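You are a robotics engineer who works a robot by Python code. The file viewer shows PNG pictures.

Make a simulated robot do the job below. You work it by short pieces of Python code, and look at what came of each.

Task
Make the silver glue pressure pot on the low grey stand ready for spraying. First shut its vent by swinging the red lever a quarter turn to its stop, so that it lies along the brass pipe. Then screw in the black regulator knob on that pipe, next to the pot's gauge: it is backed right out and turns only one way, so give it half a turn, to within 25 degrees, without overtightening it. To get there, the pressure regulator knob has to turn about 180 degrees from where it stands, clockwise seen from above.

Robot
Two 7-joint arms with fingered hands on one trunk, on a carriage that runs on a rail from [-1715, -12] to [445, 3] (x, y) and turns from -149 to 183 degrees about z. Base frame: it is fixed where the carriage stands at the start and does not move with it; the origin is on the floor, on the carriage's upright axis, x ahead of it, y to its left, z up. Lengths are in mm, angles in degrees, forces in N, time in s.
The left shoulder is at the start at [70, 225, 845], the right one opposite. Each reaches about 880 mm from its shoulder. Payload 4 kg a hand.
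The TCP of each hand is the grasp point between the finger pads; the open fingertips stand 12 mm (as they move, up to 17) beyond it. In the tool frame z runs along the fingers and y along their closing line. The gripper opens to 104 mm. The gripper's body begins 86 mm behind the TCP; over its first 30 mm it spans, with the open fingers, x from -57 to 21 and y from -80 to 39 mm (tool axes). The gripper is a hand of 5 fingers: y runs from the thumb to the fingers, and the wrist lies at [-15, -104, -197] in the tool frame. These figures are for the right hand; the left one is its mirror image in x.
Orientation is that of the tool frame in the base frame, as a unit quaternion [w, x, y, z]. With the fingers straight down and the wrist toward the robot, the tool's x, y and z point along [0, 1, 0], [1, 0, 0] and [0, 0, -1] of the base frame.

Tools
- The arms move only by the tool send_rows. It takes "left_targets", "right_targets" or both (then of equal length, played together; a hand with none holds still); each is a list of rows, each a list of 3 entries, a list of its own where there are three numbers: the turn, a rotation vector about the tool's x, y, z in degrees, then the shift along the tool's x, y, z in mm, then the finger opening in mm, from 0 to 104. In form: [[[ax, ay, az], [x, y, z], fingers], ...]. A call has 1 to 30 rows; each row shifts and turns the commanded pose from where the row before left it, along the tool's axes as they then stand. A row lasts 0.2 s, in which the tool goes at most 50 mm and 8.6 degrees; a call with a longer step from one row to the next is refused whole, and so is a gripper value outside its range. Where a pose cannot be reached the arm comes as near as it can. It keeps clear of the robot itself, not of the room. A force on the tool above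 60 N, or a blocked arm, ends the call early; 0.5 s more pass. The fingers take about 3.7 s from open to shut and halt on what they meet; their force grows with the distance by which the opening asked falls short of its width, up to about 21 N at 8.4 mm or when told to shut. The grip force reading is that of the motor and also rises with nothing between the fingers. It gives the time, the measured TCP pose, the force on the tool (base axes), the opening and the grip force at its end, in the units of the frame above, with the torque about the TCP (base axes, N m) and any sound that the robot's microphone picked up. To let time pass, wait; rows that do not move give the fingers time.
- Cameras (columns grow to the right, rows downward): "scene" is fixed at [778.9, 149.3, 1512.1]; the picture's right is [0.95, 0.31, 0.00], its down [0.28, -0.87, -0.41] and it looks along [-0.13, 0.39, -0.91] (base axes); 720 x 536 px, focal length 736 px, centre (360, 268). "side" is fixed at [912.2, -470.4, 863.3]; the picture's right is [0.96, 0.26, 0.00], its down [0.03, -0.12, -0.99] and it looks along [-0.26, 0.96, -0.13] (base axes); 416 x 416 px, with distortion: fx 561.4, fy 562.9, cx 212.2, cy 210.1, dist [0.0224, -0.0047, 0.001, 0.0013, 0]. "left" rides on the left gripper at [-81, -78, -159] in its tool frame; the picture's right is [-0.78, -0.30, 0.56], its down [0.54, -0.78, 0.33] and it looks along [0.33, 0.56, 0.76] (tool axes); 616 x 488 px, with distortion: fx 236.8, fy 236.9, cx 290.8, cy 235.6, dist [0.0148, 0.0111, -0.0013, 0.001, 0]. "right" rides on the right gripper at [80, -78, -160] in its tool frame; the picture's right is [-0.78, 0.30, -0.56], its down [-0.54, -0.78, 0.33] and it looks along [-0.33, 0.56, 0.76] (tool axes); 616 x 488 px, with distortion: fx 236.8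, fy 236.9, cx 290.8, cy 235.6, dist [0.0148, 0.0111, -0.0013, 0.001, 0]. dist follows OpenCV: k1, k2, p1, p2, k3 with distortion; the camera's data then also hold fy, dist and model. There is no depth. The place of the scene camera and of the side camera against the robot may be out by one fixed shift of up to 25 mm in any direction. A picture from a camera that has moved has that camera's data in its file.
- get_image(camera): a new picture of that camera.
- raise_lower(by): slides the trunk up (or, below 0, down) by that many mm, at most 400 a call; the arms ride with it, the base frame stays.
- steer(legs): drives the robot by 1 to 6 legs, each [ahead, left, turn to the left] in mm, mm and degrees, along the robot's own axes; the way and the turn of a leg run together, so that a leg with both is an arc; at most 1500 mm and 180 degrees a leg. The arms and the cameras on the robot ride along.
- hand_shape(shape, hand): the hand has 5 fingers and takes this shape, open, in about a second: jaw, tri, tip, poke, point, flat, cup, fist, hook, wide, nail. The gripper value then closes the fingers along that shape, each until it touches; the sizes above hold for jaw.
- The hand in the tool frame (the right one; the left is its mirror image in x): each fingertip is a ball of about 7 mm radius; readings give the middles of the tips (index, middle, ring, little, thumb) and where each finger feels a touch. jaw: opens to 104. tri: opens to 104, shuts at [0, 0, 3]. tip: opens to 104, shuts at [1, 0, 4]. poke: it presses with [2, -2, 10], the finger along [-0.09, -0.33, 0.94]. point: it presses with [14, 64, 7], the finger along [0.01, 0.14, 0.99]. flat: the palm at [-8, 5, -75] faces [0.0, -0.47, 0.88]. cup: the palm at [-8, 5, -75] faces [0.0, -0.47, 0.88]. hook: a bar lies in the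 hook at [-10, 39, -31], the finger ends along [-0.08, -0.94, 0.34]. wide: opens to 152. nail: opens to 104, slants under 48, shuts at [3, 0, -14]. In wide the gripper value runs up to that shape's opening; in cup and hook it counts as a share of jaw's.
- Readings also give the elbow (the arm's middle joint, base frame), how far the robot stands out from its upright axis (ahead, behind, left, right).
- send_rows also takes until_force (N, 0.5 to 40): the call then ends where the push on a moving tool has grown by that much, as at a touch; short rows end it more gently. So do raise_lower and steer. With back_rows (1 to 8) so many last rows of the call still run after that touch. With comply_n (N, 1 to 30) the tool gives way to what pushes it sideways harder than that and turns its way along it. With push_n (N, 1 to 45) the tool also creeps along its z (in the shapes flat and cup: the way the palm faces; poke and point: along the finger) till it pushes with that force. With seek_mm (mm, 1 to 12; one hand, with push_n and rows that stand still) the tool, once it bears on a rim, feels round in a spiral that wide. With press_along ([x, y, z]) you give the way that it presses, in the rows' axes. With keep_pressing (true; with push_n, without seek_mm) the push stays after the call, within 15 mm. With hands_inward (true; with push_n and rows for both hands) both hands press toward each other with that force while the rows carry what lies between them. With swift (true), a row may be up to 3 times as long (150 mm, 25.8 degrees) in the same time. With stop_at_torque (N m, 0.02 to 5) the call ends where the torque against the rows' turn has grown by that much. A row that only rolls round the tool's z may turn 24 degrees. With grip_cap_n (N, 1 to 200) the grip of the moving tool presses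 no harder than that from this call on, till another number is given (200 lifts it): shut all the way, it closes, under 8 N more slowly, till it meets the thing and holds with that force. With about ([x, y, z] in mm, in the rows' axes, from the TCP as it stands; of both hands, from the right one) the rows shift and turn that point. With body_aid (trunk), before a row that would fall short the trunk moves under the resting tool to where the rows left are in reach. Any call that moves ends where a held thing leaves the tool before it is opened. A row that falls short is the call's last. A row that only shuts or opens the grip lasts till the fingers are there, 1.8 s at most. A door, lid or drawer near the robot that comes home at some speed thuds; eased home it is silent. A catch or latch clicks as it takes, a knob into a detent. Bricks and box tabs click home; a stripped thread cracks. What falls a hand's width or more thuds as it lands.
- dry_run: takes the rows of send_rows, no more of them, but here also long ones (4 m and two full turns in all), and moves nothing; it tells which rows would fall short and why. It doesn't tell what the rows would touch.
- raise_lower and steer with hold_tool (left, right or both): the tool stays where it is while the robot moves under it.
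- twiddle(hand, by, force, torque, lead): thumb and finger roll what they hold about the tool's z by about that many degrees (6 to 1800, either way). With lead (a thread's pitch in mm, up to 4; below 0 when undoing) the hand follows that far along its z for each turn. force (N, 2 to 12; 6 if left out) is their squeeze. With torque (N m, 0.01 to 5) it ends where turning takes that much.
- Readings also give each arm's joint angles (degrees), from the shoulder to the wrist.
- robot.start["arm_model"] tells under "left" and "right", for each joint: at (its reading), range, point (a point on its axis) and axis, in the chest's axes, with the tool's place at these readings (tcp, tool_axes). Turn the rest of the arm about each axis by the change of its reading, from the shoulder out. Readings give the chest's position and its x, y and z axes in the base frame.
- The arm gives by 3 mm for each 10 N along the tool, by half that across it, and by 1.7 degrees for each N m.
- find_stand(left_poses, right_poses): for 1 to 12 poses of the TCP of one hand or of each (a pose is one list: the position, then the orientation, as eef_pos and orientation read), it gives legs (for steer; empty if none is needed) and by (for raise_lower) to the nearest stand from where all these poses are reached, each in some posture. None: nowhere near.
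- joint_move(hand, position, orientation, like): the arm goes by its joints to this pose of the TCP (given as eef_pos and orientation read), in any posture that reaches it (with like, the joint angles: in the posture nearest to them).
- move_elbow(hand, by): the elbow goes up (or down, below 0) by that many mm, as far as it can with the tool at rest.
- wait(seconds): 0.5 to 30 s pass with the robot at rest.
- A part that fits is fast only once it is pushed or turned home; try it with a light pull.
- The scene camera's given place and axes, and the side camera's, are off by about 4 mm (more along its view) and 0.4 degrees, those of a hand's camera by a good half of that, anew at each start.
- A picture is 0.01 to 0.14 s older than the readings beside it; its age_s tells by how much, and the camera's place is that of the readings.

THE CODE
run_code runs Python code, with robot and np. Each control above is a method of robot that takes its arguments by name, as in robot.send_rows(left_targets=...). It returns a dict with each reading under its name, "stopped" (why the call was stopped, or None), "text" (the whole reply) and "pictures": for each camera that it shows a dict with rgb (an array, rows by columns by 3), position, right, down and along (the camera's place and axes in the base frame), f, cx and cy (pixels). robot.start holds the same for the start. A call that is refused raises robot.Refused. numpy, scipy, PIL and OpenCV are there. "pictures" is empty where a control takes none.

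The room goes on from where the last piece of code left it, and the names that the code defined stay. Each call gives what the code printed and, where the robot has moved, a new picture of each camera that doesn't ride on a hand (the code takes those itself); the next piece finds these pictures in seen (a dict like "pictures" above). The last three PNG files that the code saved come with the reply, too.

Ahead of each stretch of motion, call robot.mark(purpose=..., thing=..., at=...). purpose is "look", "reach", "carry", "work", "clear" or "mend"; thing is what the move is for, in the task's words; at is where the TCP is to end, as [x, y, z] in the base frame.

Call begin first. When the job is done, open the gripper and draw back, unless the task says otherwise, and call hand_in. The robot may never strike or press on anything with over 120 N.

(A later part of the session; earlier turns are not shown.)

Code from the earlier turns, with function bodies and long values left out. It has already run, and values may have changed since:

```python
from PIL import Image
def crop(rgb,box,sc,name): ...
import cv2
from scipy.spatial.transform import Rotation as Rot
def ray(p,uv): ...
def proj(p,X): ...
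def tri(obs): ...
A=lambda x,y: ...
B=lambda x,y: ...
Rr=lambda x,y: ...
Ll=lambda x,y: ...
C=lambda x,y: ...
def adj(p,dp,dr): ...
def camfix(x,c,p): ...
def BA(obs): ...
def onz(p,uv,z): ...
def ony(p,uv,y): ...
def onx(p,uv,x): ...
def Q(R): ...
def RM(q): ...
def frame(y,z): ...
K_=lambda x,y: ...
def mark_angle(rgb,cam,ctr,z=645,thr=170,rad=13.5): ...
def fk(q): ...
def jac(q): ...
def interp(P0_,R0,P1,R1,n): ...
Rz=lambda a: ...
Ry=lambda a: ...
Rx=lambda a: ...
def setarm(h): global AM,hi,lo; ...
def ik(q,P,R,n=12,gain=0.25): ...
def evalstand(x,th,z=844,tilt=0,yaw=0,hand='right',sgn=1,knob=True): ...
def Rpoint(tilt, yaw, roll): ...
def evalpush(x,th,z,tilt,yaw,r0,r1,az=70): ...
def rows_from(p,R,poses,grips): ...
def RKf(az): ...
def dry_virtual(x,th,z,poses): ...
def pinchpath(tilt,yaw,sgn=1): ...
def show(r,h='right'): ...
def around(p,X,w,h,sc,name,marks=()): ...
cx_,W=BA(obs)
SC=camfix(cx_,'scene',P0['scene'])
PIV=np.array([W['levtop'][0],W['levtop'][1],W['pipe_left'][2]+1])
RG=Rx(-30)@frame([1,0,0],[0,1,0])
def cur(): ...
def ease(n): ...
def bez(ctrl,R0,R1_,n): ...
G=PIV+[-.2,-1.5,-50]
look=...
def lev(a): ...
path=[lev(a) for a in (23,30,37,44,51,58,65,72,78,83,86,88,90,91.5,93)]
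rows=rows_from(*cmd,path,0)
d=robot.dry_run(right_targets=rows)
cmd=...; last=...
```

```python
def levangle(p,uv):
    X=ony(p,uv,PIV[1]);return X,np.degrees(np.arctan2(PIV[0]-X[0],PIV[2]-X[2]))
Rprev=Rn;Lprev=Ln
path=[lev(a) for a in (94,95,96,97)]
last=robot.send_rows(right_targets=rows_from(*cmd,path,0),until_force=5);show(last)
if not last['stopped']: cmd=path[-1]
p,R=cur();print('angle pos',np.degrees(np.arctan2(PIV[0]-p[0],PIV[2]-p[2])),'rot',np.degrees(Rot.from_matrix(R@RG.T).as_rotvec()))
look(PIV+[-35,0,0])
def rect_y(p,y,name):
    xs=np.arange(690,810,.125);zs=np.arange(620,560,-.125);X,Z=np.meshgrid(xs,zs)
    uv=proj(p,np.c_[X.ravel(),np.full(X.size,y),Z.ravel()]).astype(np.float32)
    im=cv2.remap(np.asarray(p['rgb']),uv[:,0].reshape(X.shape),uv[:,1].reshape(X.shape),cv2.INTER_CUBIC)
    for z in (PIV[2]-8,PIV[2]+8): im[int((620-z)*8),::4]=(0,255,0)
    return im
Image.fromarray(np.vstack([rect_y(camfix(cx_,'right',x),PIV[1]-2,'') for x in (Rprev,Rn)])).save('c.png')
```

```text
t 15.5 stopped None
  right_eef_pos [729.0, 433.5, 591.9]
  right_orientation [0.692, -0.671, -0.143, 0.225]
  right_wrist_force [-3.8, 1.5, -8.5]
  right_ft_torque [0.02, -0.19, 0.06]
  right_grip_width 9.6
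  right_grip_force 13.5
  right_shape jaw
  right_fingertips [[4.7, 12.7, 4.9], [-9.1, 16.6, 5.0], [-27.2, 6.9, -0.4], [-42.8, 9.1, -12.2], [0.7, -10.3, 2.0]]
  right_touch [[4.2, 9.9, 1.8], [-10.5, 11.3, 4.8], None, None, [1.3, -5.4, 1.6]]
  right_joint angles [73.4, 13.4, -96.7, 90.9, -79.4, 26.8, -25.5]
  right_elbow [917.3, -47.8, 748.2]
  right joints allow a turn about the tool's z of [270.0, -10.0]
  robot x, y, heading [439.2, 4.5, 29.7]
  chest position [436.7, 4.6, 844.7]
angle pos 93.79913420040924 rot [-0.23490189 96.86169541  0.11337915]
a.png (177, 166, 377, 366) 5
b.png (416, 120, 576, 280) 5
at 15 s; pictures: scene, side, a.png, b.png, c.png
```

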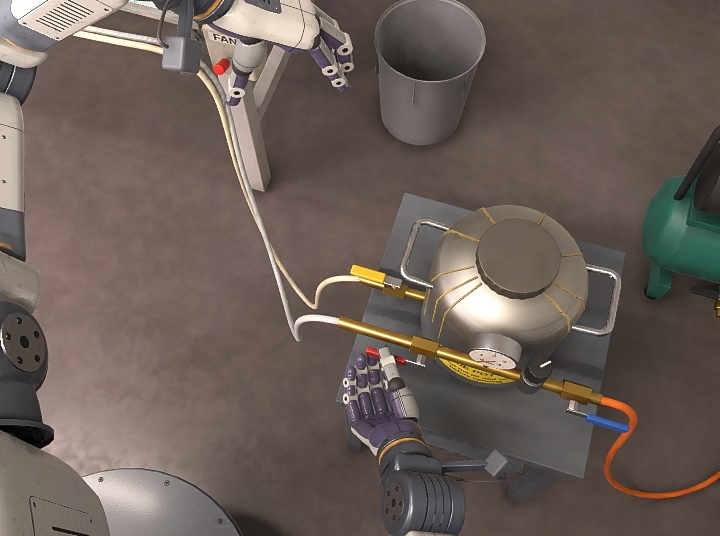

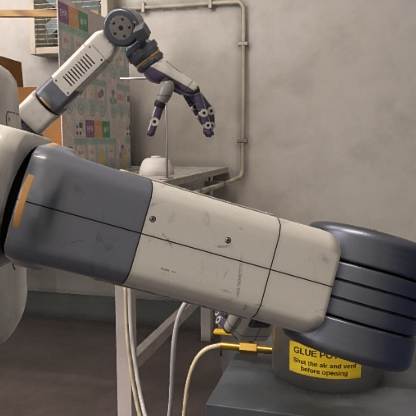

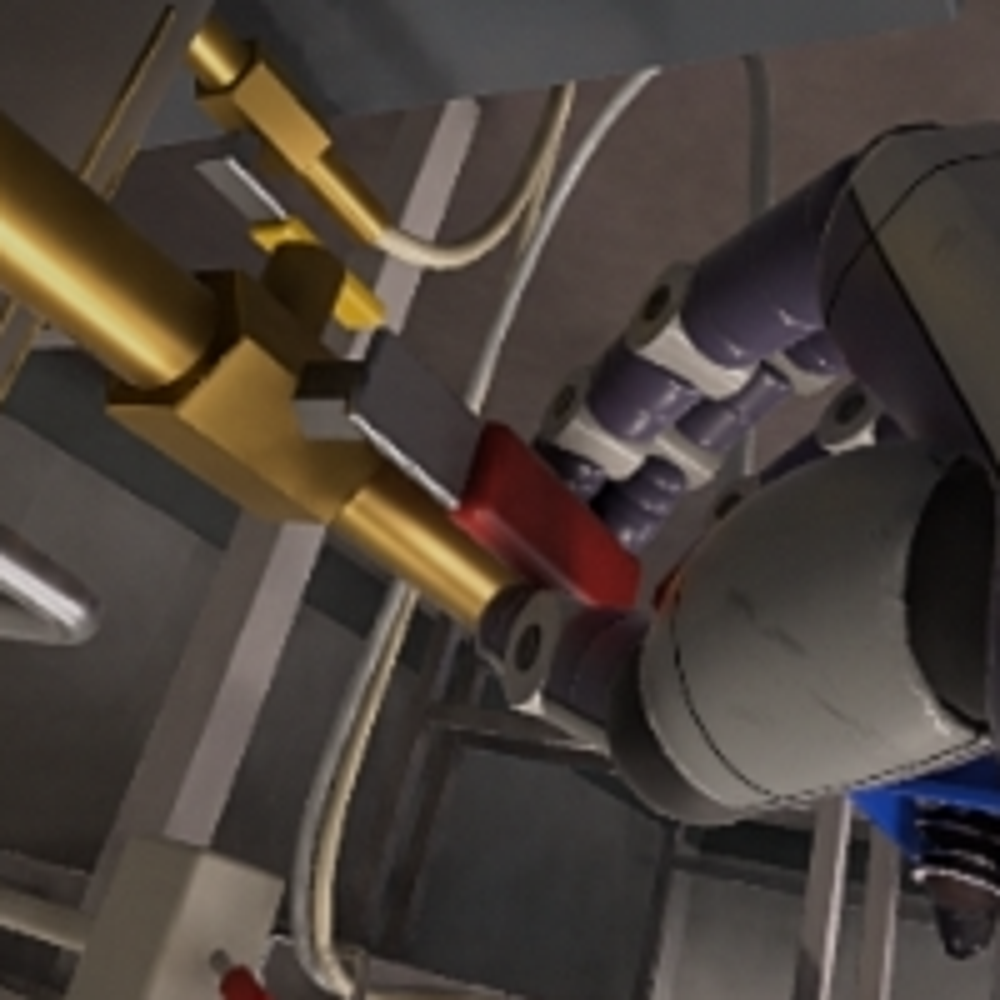

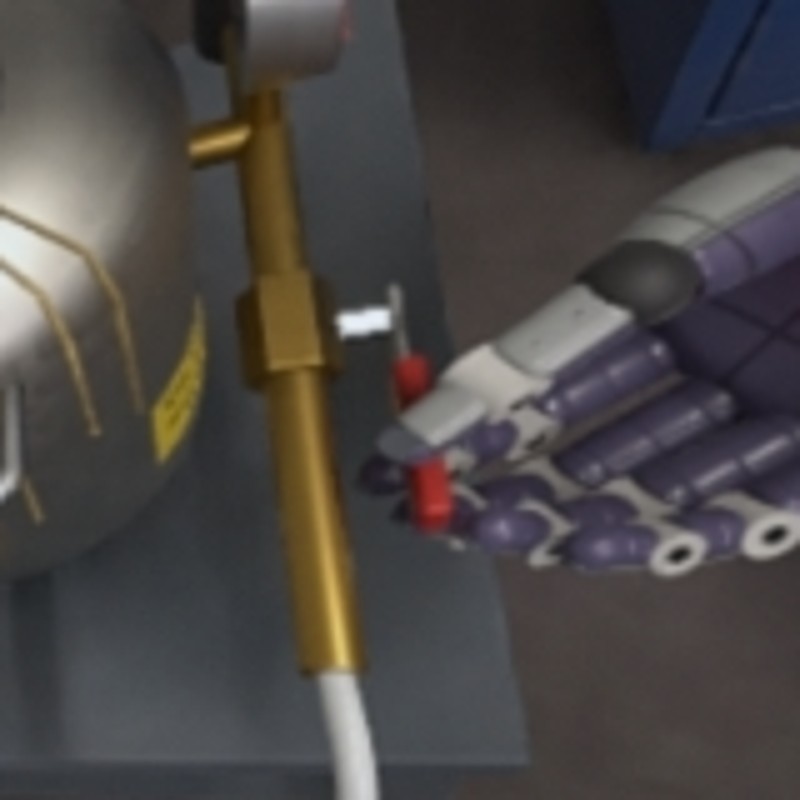

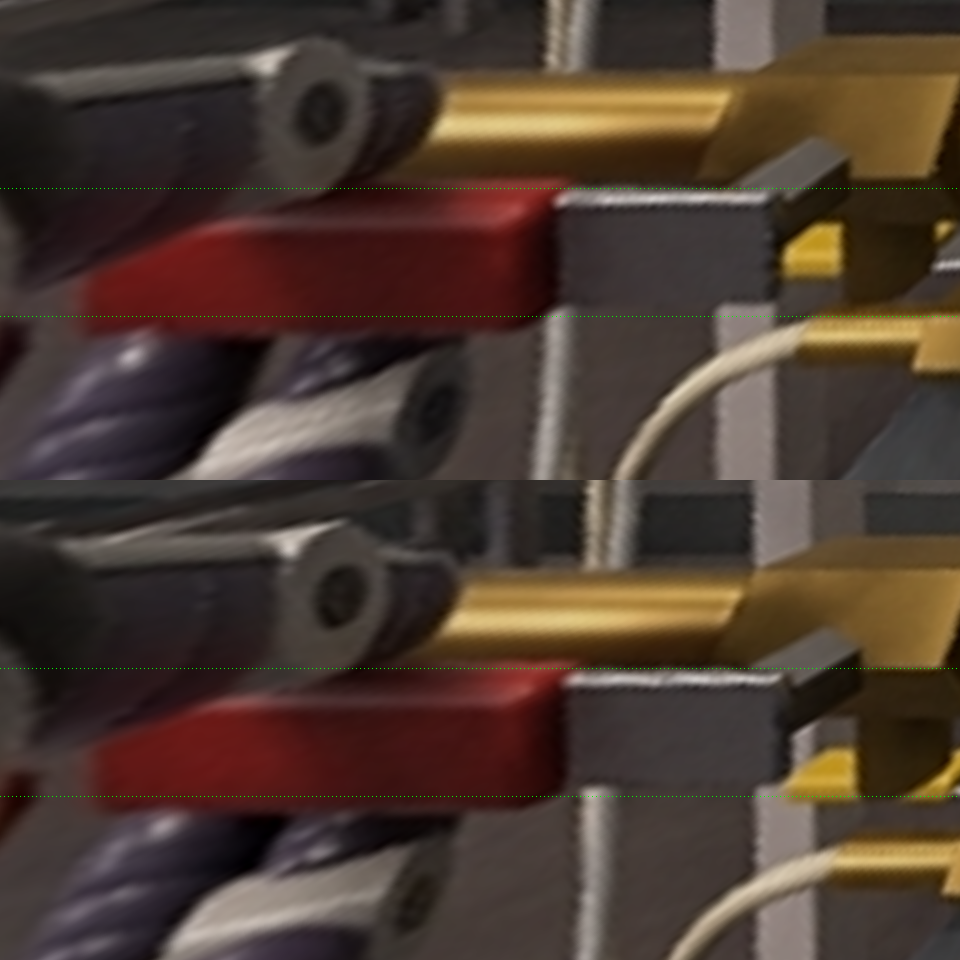

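```python
KN=W['knob'].copy()
def segd(X,a,b):
    a=np.array(a,float);b=np.array(b,float);t=np.clip((X-a)@(b-a)/((b-a)@(b-a)),0,1);return np.linalg.norm(X-a-t[:,None]*(b-a),axis=1)
def cyl(X,c,ax,r,h):
    d=X-np.array(c);a=np.abs(d[:,ax])-h;rr=np.linalg.norm(np.delete(d,ax,1),axis=1)-r
    return np.minimum(np.maximum(a,rr),0)+np.hypot(np.maximum(a,0),np.maximum(rr,0))
def clear(X):
    D={'pipe':segd(X,[600,460,588],[1060,461,590])-12,'lever':segd(X,[706,434,588],[785,434,588])-9,'blue':segd(X,[980,434,590],[1054,434,590])-9,
       'gauge':cyl(X,[864,460,661],1,31,14),'pot':cyl(X,[862.5,587,535],2,101,120),'lid':cyl(X,[862.5,587,660],2,52,13),'knob':cyl(X,[KN[0],KN[1],610],2,15,35)}
    k=min(D,key=lambda k:D[k].min());return k,round(D[k].min())
def handpts(w):
    h=w/2+20
    a=[[x,y,z] for x in np.linspace(-58,24,6) for y in np.linspace(-h,h+5,7) for z in (12,-15,-40)]
    a+=[[x,y,z] for x in np.linspace(-58,24,4) for y in np.linspace(-80,55,6) for z in (-70,-100,-129)]
    a+=[np.array(c)+r*np.array(d) for c,r in (([80,-78,-160],30),([-15,-104,-197],55)) for d in np.r_[np.eye(3),-np.eye(3)]]
    return np.array(a,float)
RK=RKf(75)
back=lev(90)[0]+[22,-62,0];Rb=lev(90)[1]
pathA=bez([cmd[0],lev(90)[0]+[5,-25,0],back],cmd[1],Rb,5)
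above=KN+[0,0,45]
pathB=bez([back,[830,350,670],[925,400,760],above],Rb,RK,24)
print([clear(P+handpts(60)@R.T) for P,R in pathB])
rowsB=rows_from(back,Rb,pathB,50)
print(max(np.linalg.norm(x[0]) for x in rowsB),max(np.linalg.norm(x[1]) for x in rowsB))
print(robot.dry_run(right_targets=rows_from(*cmd,pathA+pathB+[(KN+[0,0,-9],RK)],50))['text'])
```

```text
[('lever', 33), ('lever', 33), ('lever', 34), ('lever', 36), ('lever', 43), ('pipe', 49), ('gauge', 46), ('gauge', 37), ('gauge', 31), ('gauge', 25), ('gauge', 19), ('gauge', 12), ('gauge', 9), ('gauge', 14), ('gauge', 19), ('gauge', 24), ('gauge', 26), ('gauge', 27), ('gauge', 25), ('gauge', 23), ('gauge', 17), ('gauge', 11), ('gauge', 7), ('gauge', 6)]
6.633966578902852 15.226862776028423
every row is in reach
right fingertips at the last pose, as now bent (base frame): [[922.0, 476.0, 631.0], [937.0, 475.0, 630.0], [951.0, 462.0, 635.0], [967.0, 458.0, 647.0], [920.0, 451.0, 634.0]]
at 15 s; pictures: scene, side
```

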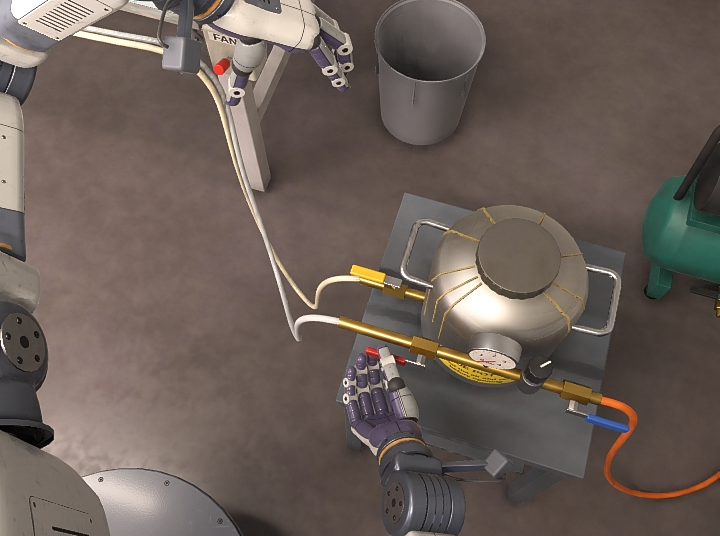

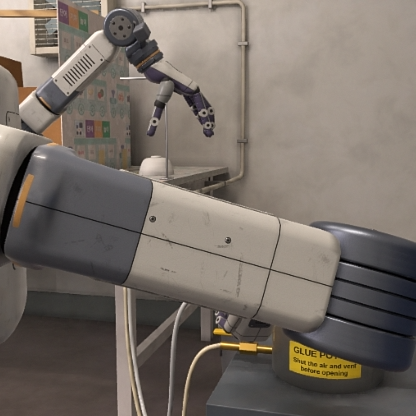

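```python
RK=RKf(80)
above=KN+[3,-3,60]
pathB=bez([back,[820,325,680],[930,370,770],above],Rb,RK,22)
cl=[clear(P+handpts(70)@R.T) for P,R in pathB];print(cl)
d=robot.dry_run(right_targets=rows_from(*cmd,pathA+pathB+[(KN+[0,0,-9],RK)],50))['text'];print(d)
if 'every row' in d and min(c[1] for c in cl[:-3])>=18:
    robot.mark(purpose="clear",thing="red vent lever",at=back.round().tolist())
    last=robot.send_rows(right_targets=[[[0,0,0],[0,0,0],34]]+rows_from(*cmd,pathA,[40,46,52,58,64]));cmd=pathA[-1];print(last['stopped'],last['right_eef_pos'])
    if not last['stopped']:
        robot.mark(purpose="reach",thing="black regulator knob",at=(KN+[0,0,-9]).round().tolist())
        last=robot.hand_shape(shape='tip',hand='right');print(last['right_fingertips'],last['right_eef_pos'])
        last=robot.send_rows(right_targets=rows_from(*cmd,pathB,np.maximum(np.linspace(101,38,22),48)));show(last)
        if not last['stopped']: cmd=pathB[-1]
        R3=robot.get_image(camera='right')['pictures']['right'];L3=robot.get_image(camera='left')['pictures']['left']
        p,R=cur();tips=[p+R@np.array(t) for t in last['right_fingertips']];mk=list(W.values())
        fR3=around(camfix(cx_,'right',R3),KN+[0,0,25],200,200,5,'a.png',mk+tips)
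        fL3=around(camfix(cx_,'left',L3),KN+[-40,0,0],200,200,5,'b.png',mk+tips)
        S3=robot.get_image(camera='side')['pictures']['side']
        fS3=around(camfix(cx_,'side',S3),KN+[-70,0,10],200,140,6,'c.png',mk+tips)
```

```text
[('lever', 34), ('lever', 37), ('lever', 40), ('lever', 45), ('lever', 52), ('pipe', 61), ('gauge', 53), ('gauge', 48), ('gauge', 43), ('gauge', 36), ('gauge', 29), ('gauge', 24), ('gauge', 26), ('gauge', 32), ('gauge', 36), ('gauge', 39), ('gauge', 39), ('gauge', 38), ('gauge', 33), ('gauge', 27), ('gauge', 20), ('gauge', 17)]
every row is in reach
right fingertips at the last pose, as now bent (base frame): [[921.0, 475.0, 630.0], [936.0, 476.0, 630.0], [951.0, 464.0, 635.0], [967.0, 462.0, 647.0], [921.0, 451.0, 633.0]]
None [753.2, 370.5, 589.9]
[[1.2, 57.1, 2.9], [-9.0, -3.7, -42.9], [-25.3, -7.2, -53.0], [-36.4, -8.5, -56.8], [-0.3, -59.5, 2.5]] [752.7, 370.9, 589.9]
t 24.6 stopped None
  right_eef_pos [925.6, 458.2, 704.2]
  right_orientation [-0.002, 0.087, 0.996, -0.001]
  right_wrist_force [-0.5, 0.3, -0.6]
  right_ft_torque [0.03, 0.04, 0.02]
  right_grip_width 47.9
  right_grip_force 0.1
  right_shape tip
  right_fingertips [[0.4, 31.1, 4.1], [-9.2, -4.2, -46.9], [-23.7, -7.5, -55.5], [-36.5, -8.1, -60.6], [-0.1, -31.5, 2.3]]
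  right_joint angles [95.8, -1.1, -89.5, 56.0, -90.4, 56.9, -171.3]
  right_elbow [889.1, 35.6, 881.0]
  right joints allow a turn about the tool's z of [70.0, 0.0]
  robot x, y, heading [439.2, 4.5, 29.7]
  chest position [436.8, 3.9, 845.0]
a.png (164, 181, 364, 381) 5
b.png (367, 13, 567, 213) 5
c.png (219, 192, 419, 332) 6
at 25 s; pictures: scene, side, a.png, b.png, c.png
```

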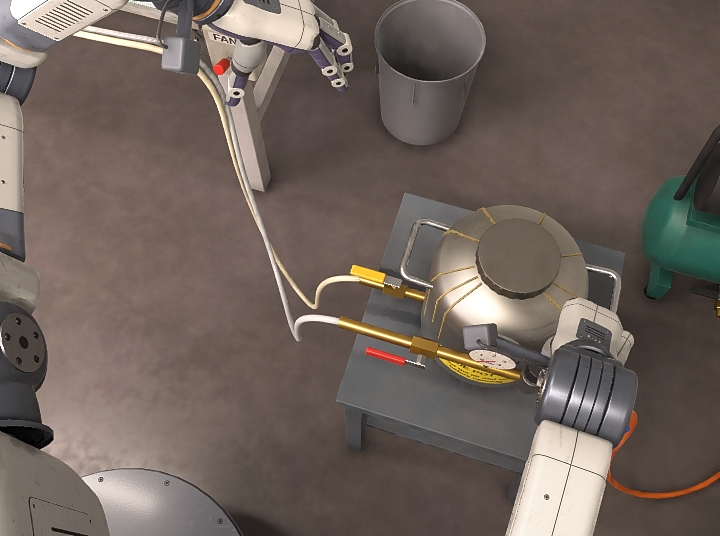

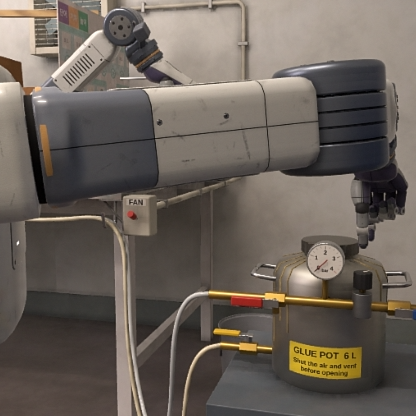

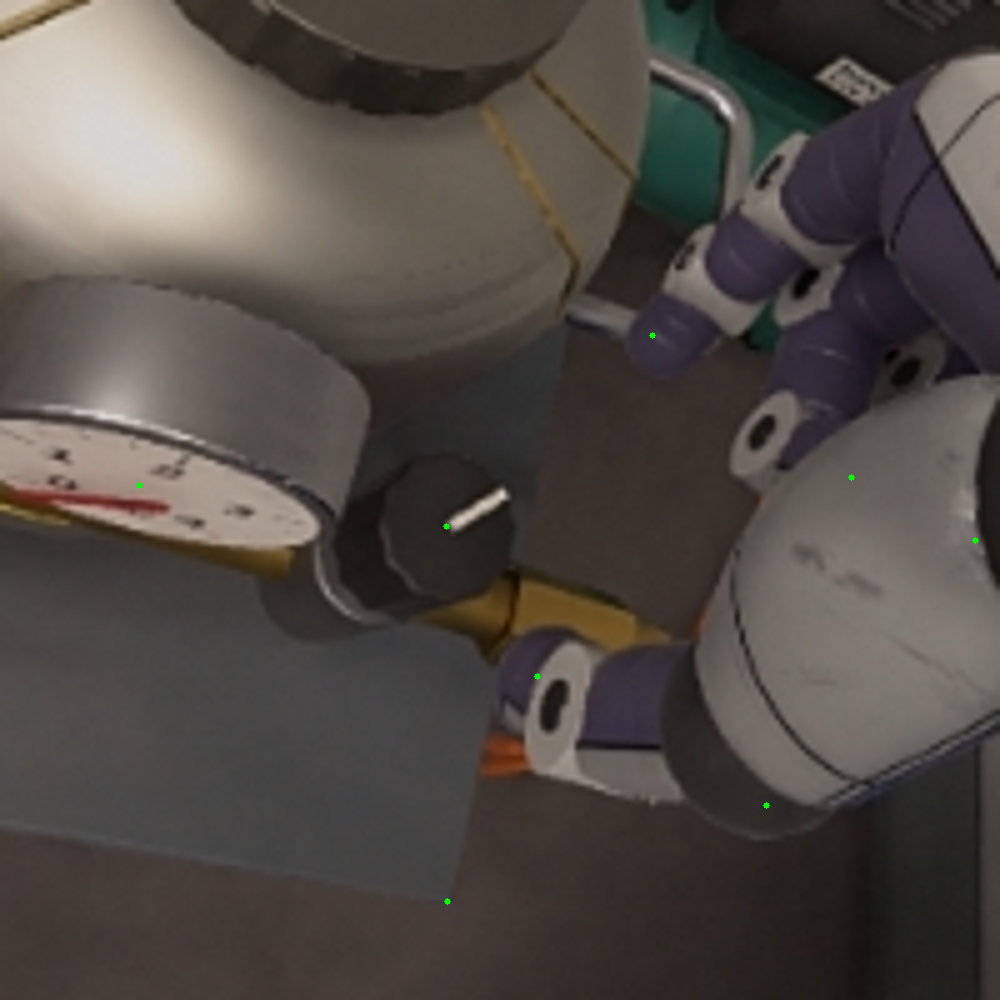

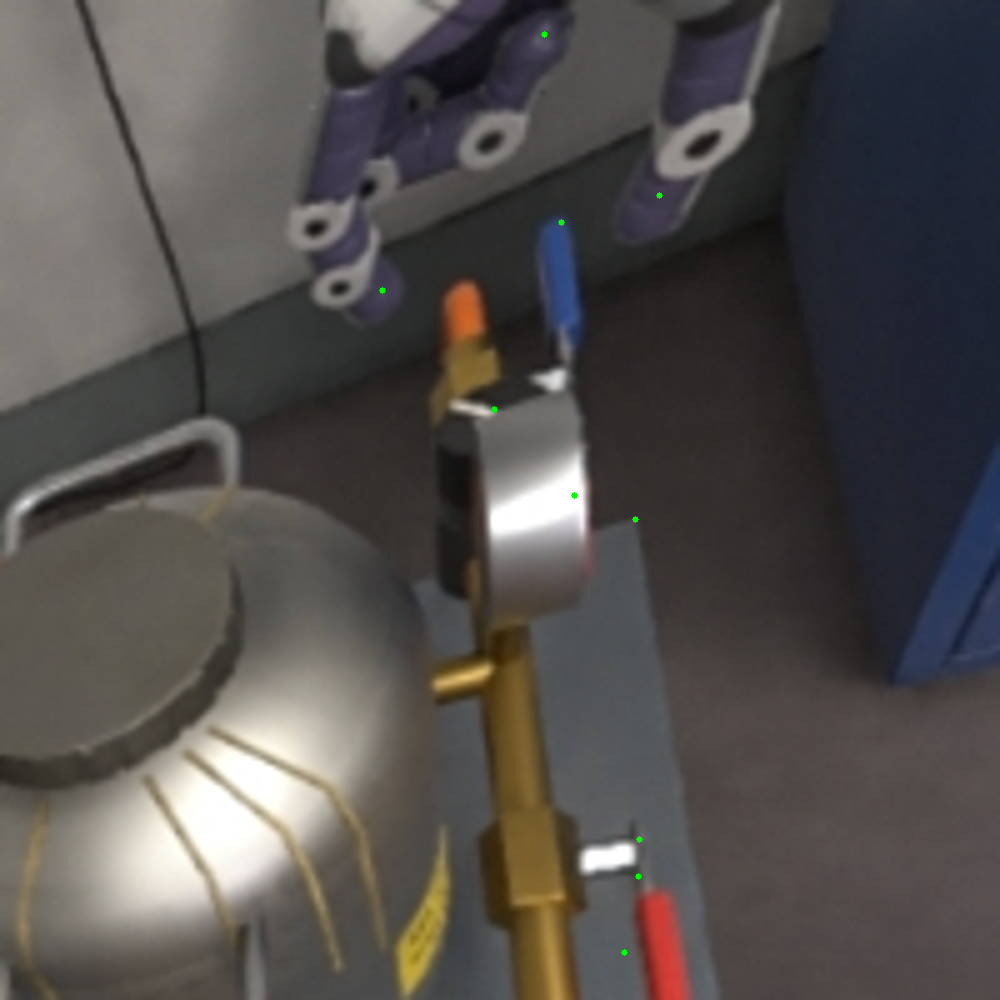

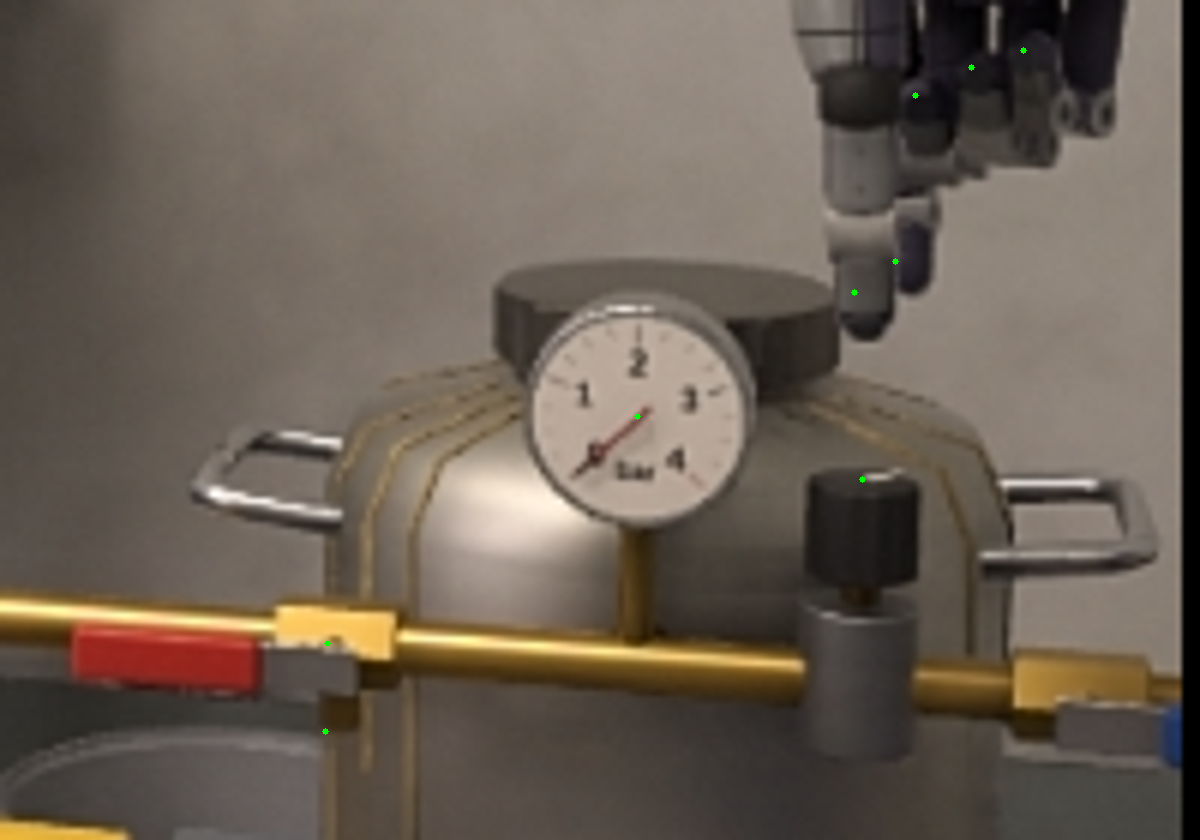

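```python
print('mark from hand cam',mark_angle(R3['rgb'],camfix(cx_,'right',R3),KN,z=KN[2],thr=130))
RK=RKf(75);GK=KN+[-1.3,0,-7]
path=bez([cmd[0],KN+[-1.3,0,30],GK],cmd[1],RK,6)
rows=rows_from(*cmd,path,[48,48,48,45,42,42])
d=robot.dry_run(right_targets=rows)['text'];print(d)
if 'every row' in d:
    last=robot.send_rows(right_targets=rows);show(last);cmd=path[-1]
    def lookk():
        global R3,S3,fR3,fS3
        R3=robot.get_image(camera='right')['pictures']['right'];S3=robot.get_image(camera='side')['pictures']['side']
        p,R=cur();tips=[p+R@np.array(t) for t in last['right_fingertips']]
        fR3=around(camfix(cx_,'right',R3),KN,140,140,7,'a.png',[KN,tips[0],tips[4]])
        fS3=around(camfix(cx_,'side',S3),KN+[-25,0,0],110,110,8,'b.png',[KN,tips[0],tips[4]])
        print('mark',mark_angle(R3['rgb'],camfix(cx_,'right',R3),KN,z=KN[2],thr=110,rad=12))
    lookk()
```

```text
mark from hand cam (np.float64(45.4), np.float64(42.8), array([5.5, 5.1]), 322)
every row is in reach
right fingertips at the last pose, as now bent (base frame): [[930.0, 492.0, 633.0], [930.0, 456.0, 684.0], [944.0, 449.0, 692.0], [955.0, 445.0, 698.0], [914.0, 431.0, 634.0]]
t 26.2 stopped None
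  right_eef_pos [921.7, 462.8, 637.7]
  right_orientation [-0.002, 0.13, 0.991, -0.002]
  right_wrist_force [0.2, 0.5, 0.1]
  right_ft_torque [0.02, -0.02, -0.01]
  right_grip_width 42.8
  right_grip_force 0.1
  right_shape tip
  right_fingertips [[-0.2, 27.9, 3.9], [-9.2, -4.2, -46.9], [-25.4, -6.1, -55.1], [-36.5, -7.4, -62.0], [0.0, -29.3, 3.3]]
  right_joint angles [91.4, -1.5, -94.7, 58.5, -97.4, 51.2, -160.9]
  right_elbow [889.2, 37.8, 851.8]
  right joints allow a turn about the tool's z of [70.0, 0.0]
  robot x, y, heading [439.2, 4.5, 29.7]
  chest position [436.6, 3.9, 845.0]
a.png (224, 207, 364, 347) 7
b.png (291, 215, 401, 325) 8
mark None
at 26 s; pictures: scene, side, a.png, b.png
```

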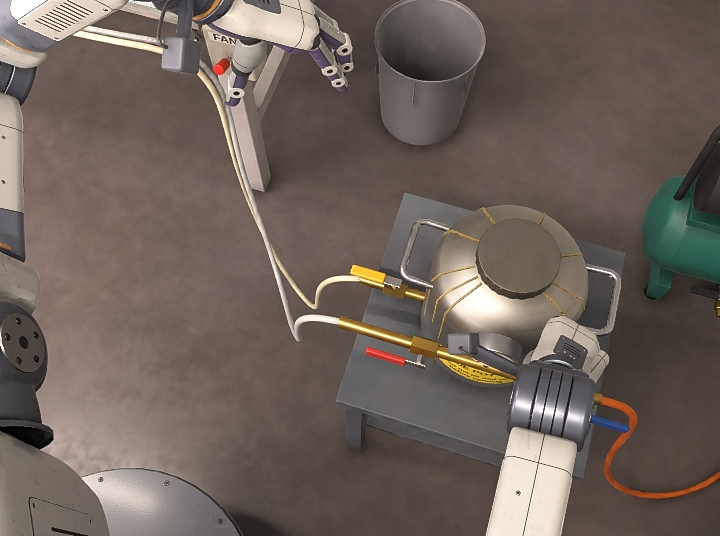

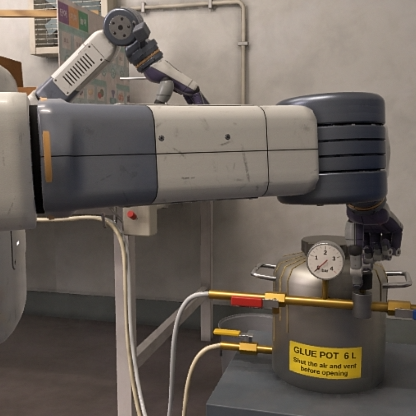

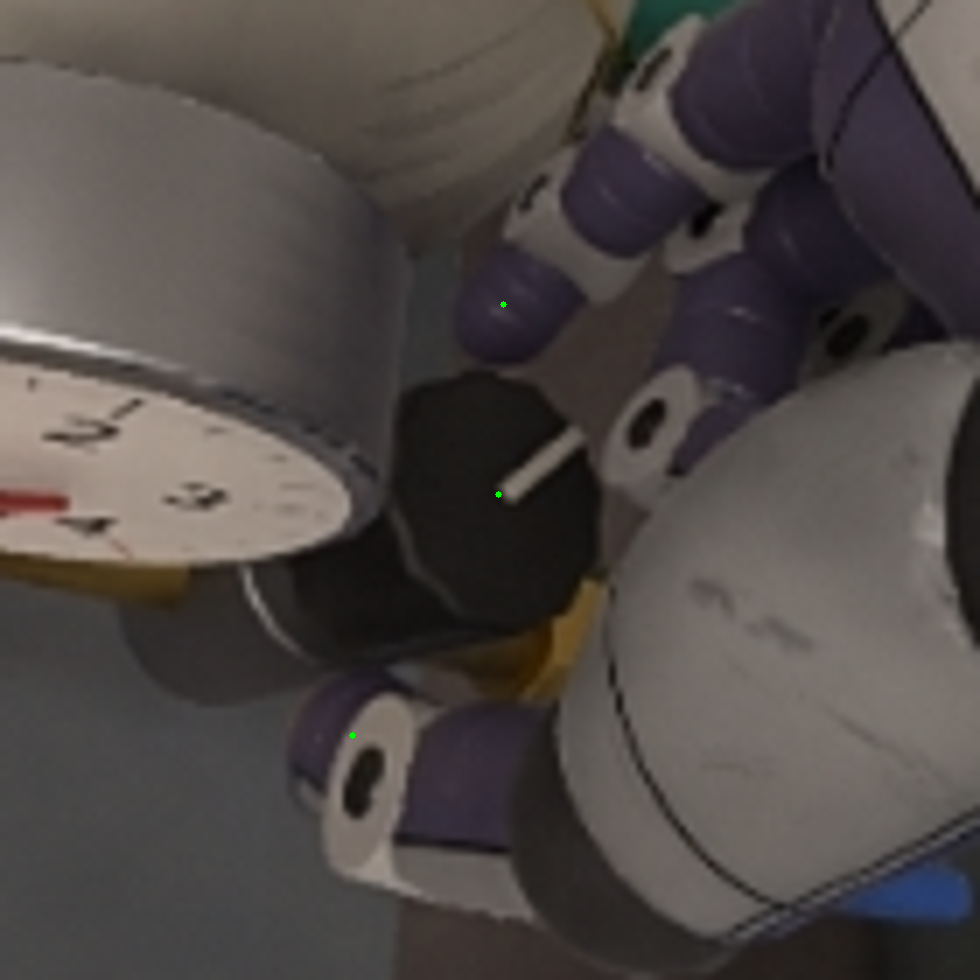

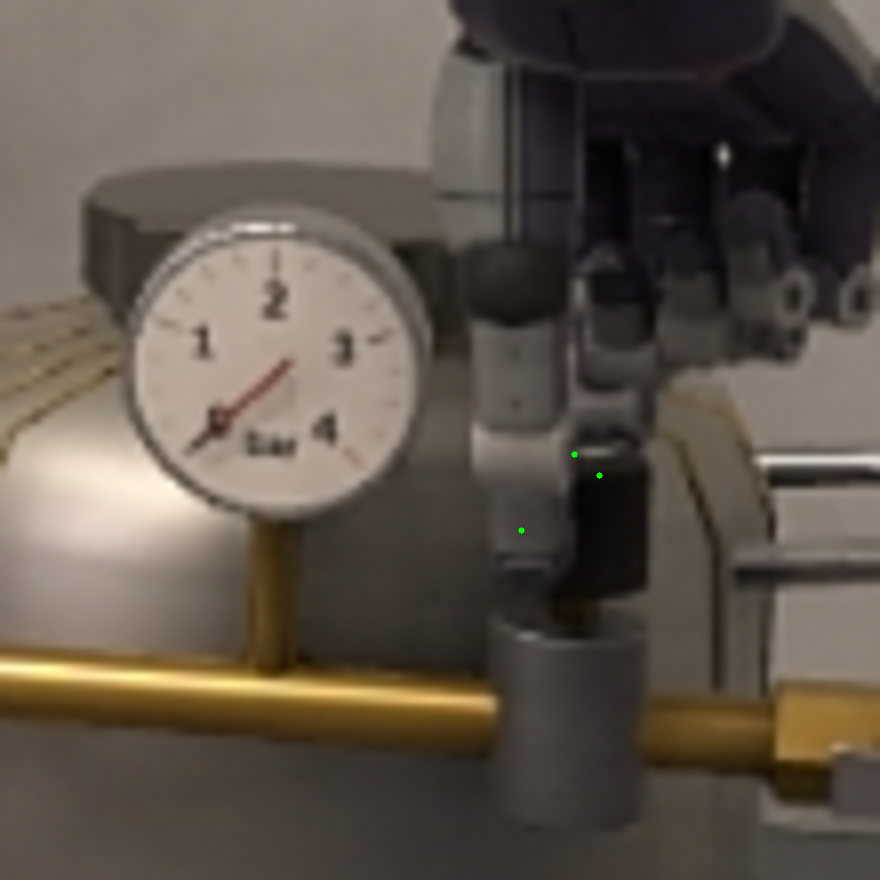

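```python
robot.mark(purpose="work",thing="black regulator knob",at=GK.round().tolist())
last=robot.twiddle(hand='right',by=130,force=8);show(last)
lookk();print('mark',mark_angle(R3['rgb'],camfix(cx_,'right',R3),KN,z=KN[2],thr=70,rad=11))
```

```text
t 37.7 stopped None
  right_eef_pos [922.8, 462.2, 637.5]
  right_orientation [-0.002, 0.13, 0.991, -0.001]
  right_wrist_force [-0.7, 1.2, 0.2]
  right_mean force [-0.12, -0.68, 0.03]
  right_ft_torque [0.03, 0.0, 0.05]
  right_grip_width 35.5
  right_grip_force 0.1
  right_shape tip
  right_fingertips [[5.1, 22.8, 4.8], [-8.2, -2.7, -51.3], [-24.8, -6.6, -57.9], [-37.3, -6.6, -64.7], [-4.9, -23.9, 3.1]]
  right_joint angles [91.4, -1.4, -94.7, 58.5, -97.3, 51.2, -160.9]
  right_elbow [891.3, 40.1, 853.4]
  robot x, y, heading [439.2, 4.5, 29.7]
  chest position [436.7, 3.9, 845.0]
  fingers rolled 127.0
  strokes 4
a.png (222, 208, 362, 348) 7
b.png (291, 215, 401, 325) 8
mark (np.float64(-115.2), np.float64(-104.7), array([-1.6, -6. ]), 75)
mark (np.float64(-116.0), np.float64(-99.4), array([-0.7, -4.1]), 490)
at 38 s; pictures: scene, side, a.png, b.png
```

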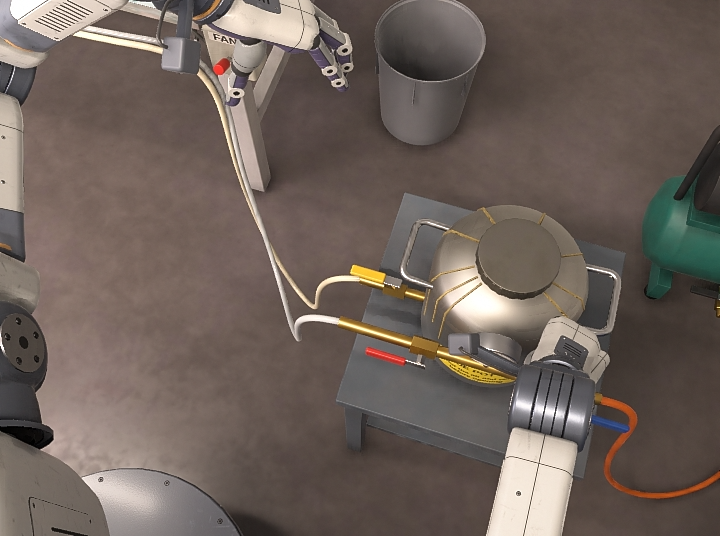

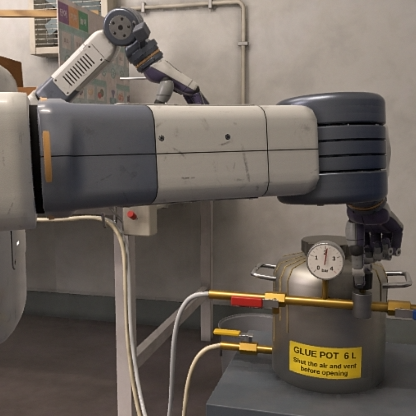

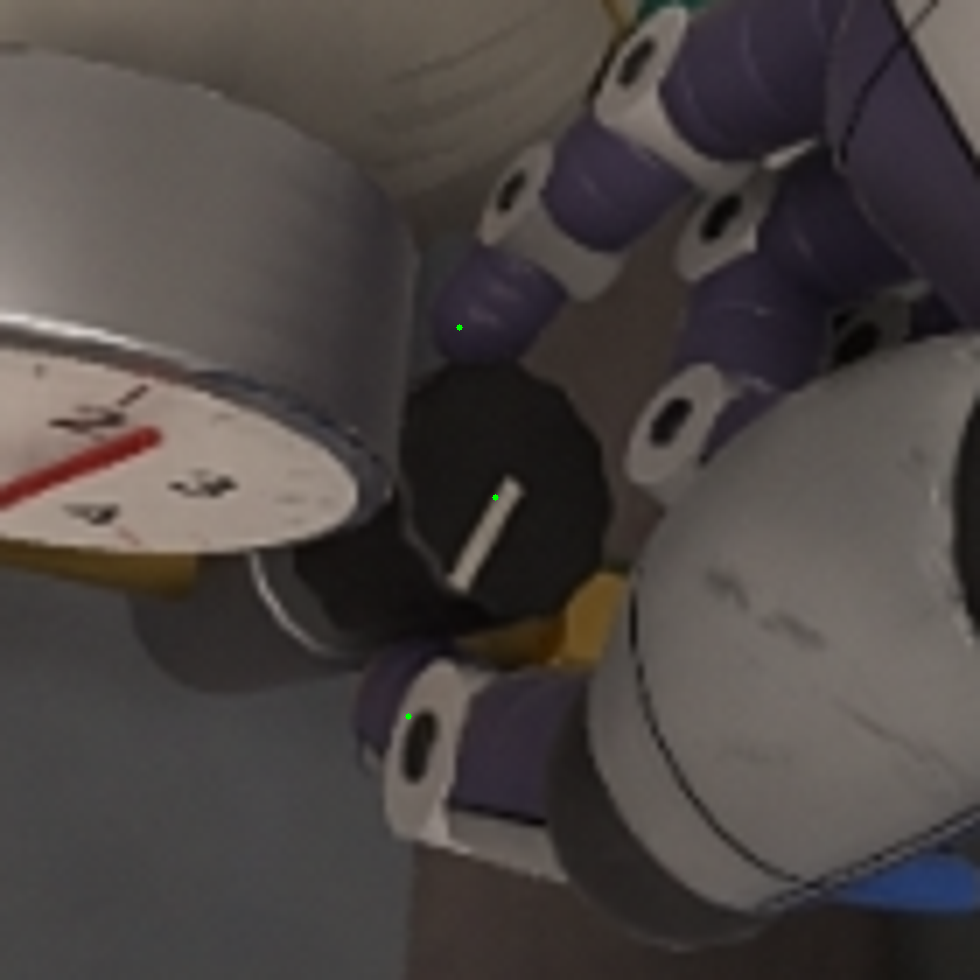

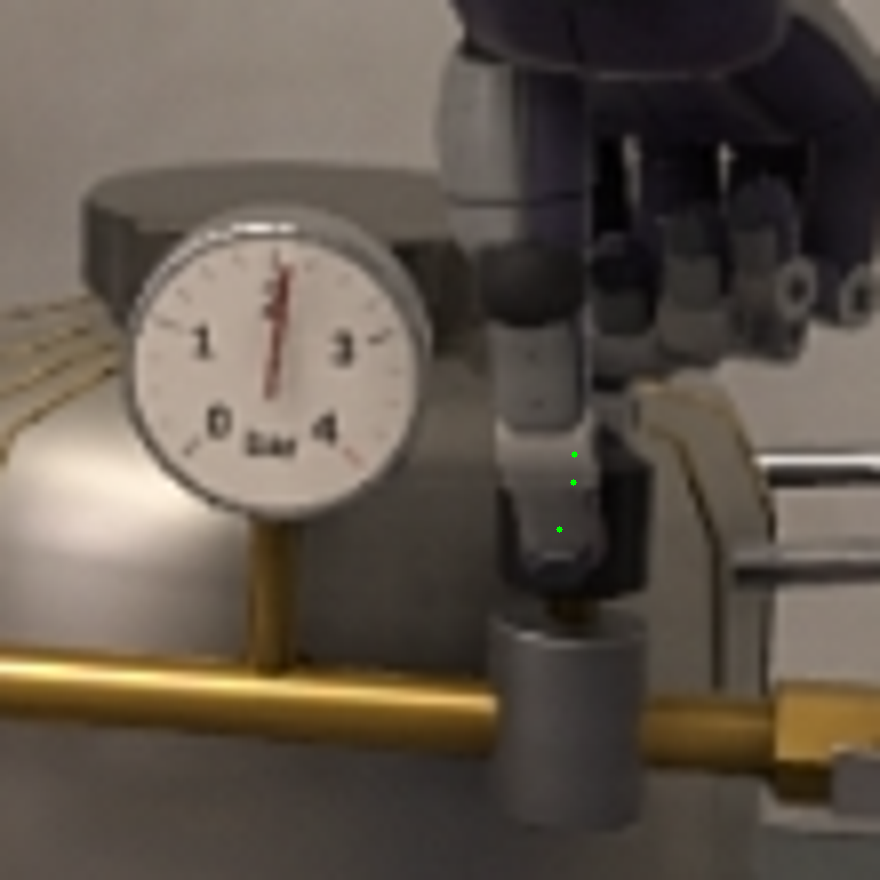

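```python
last=robot.twiddle(hand='right',by=14,force=8);show(last)
lookk();m=mark_angle(R3['rgb'],camfix(cx_,'right',R3),KN,z=KN[2],thr=70,rad=11);print('mark',m,'turned',(45.2-m[0])%360)
```

```text
t 47.1 stopped None
  right_eef_pos [922.6, 462.3, 637.4]
  right_orientation [-0.002, 0.13, 0.991, -0.001]
  right_wrist_force [-0.8, -0.1, 0.7]
  right_mean force [0.25, -0.31, 0.24]
  right_ft_torque [0.02, 0.01, -0.04]
  right_grip_width 29.7
  right_grip_force 0.1
  right_shape tip
  right_fingertips [[8.4, 22.6, 3.7], [-8.2, -2.6, -51.8], [-25.1, -6.0, -57.9], [-37.3, -6.6, -64.7], [-7.8, -23.2, 2.9]]
  right_joint angles [91.4, -1.4, -94.7, 58.5, -97.3, 51.2, -160.9]
  right_elbow [888.7, 37.7, 852.5]
  robot x, y, heading [439.2, 4.5, 29.7]
  chest position [436.7, 3.9, 845.0]
  fingers rolled 13.0
  strokes 2
a.png (222, 208, 362, 348) 7
b.png (291, 215, 401, 325) 8
mark (np.float64(-129.9), np.float64(-124.8), array([-5. , -7.1]), 57)
mark (np.float64(-128.6), np.float64(-120.8), array([-2. , -3.4]), 502) turned 173.8
at 47 s; pictures: scene, side, a.png, b.png
```

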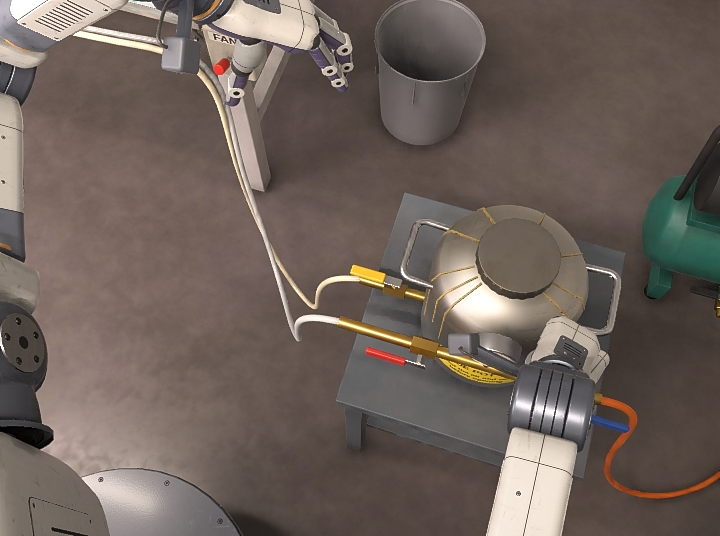

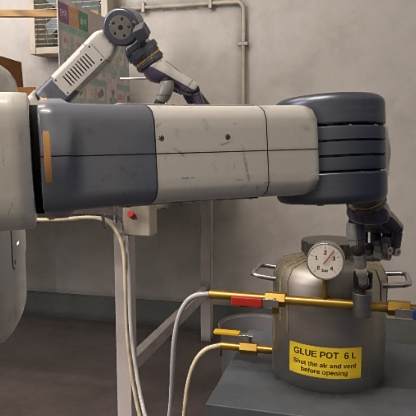

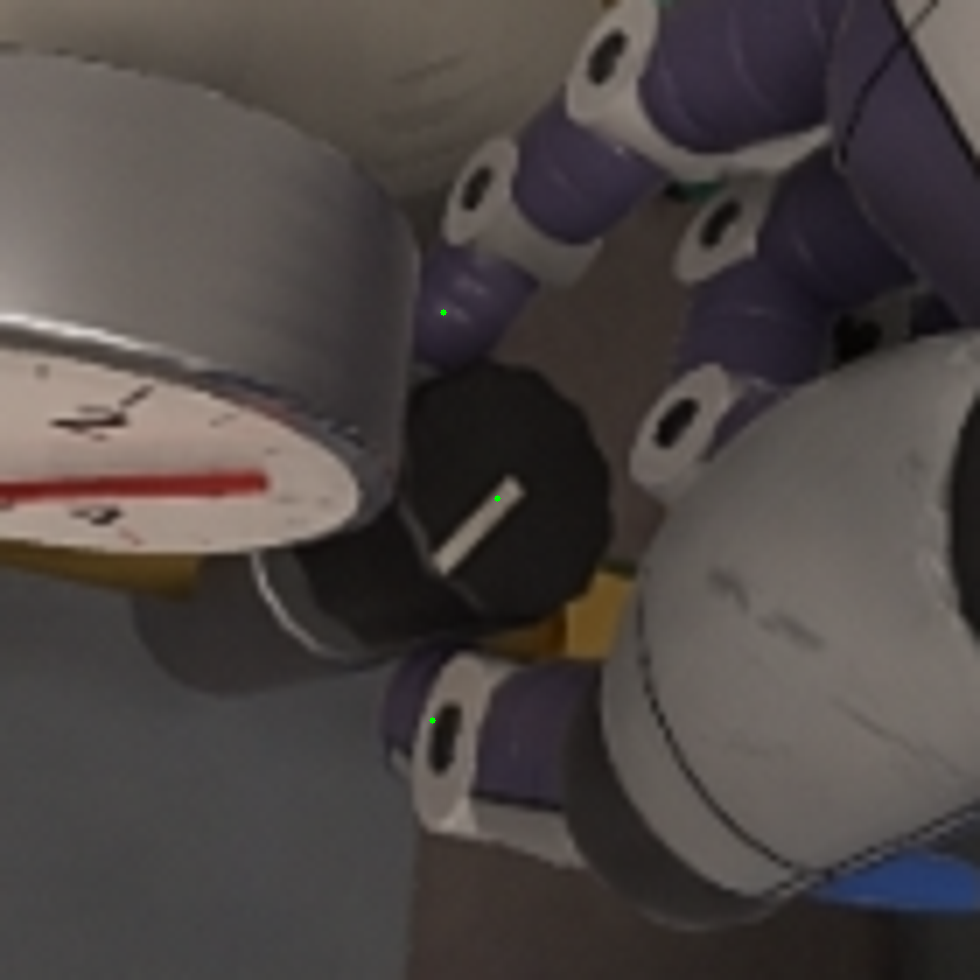

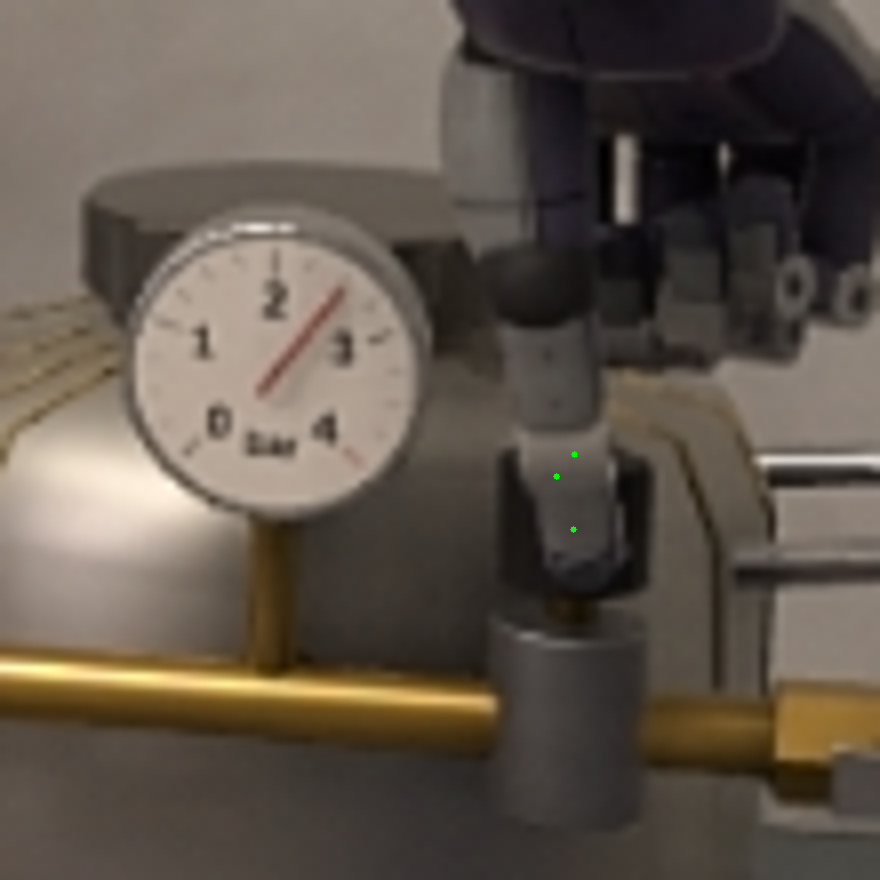

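```python
end=np.array([950,370,790.])
up=[(GK+[0,0,z],RK) for z in (8,26,52)]
path=up+[(GK+[2,-5,82],RKf(73)),(GK+[7,-22,110],RKf(69)),(GK+[15,-48,132],RKf(64)),(GK+[23,-76,146],RKf(59)),(end,RKf(56))]
rows=[[[0,0,0],[0,0,0],46]]+rows_from(*cmd,path,[46,50,56,62,68,74,80,86])
d=robot.dry_run(right_targets=rows)['text'];print(d)
if 'every row' in d:
    robot.mark(purpose="clear",thing="black regulator knob",at=end.tolist())
    last=robot.send_rows(right_targets=rows);show(last);cmd=path[-1]
    S=robot.get_image(camera='scene')['pictures']['scene'];Sd=robot.get_image(camera='side')['pictures']['side'];R4=robot.get_image(camera='right')['pictures']['right']
    print('scene',mark_angle(S['rgb'],SC,KN,z=KN[2],thr=140),'hand',mark_angle(R4['rgb'],camfix(cx_,'right',R4),KN,z=KN[2],thr=110,rad=12))
    crop(S['rgb'],(320,180,660,500),3,'a.png');crop(Sd['rgb'],(196,210,416,416),5,'b.png');around(camfix(cx_,'right',R4),KN+[-60,0,-20],240,240,4,'c.png')
```

```text
every row is in reach
right fingertips at the last pose, as now bent (base frame): [[956.0, 393.0, 786.0], [955.0, 363.0, 841.0], [967.0, 351.0, 848.0], [977.0, 344.0, 855.0], [944.0, 347.0, 787.0]]
t 50.1 stopped None
  right_eef_pos [950.6, 370.5, 788.8]
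  right_orientation [-0.004, 0.295, 0.956, 0.0]
  right_wrist_force [-0.6, 0.0, -0.1]
  right_ft_torque [-0.01, -0.01, 0.0]
  right_grip_width 85.7
  right_grip_force 0.0
  right_shape tip
  right_fingertips [[0.2, 49.0, 3.9], [-8.1, -4.2, -47.5], [-24.7, -6.8, -56.4], [-37.2, -9.1, -61.8], [0.3, -51.6, 2.5]]
  right_joint angles [109.0, 12.5, -93.5, 77.2, -96.3, 66.3, -136.5]
  right_elbow [912.1, -45.2, 955.9]
  right joints allow a turn about the tool's z of [90.0, -20.0]
  robot x, y, heading [439.2, 4.5, 29.7]
  chest position [436.0, 3.4, 845.3]
scene (np.float64(-128.4), np.float64(-129.0), array([-4.2, -5.1]), 512) hand (np.float64(-128.4), np.float64(-136.9), array([-4.1, -3.8]), 482)
c.png (23, 118, 263, 358) 4
at 50 s; pictures: scene, side, a.png, b.png, c.png
```

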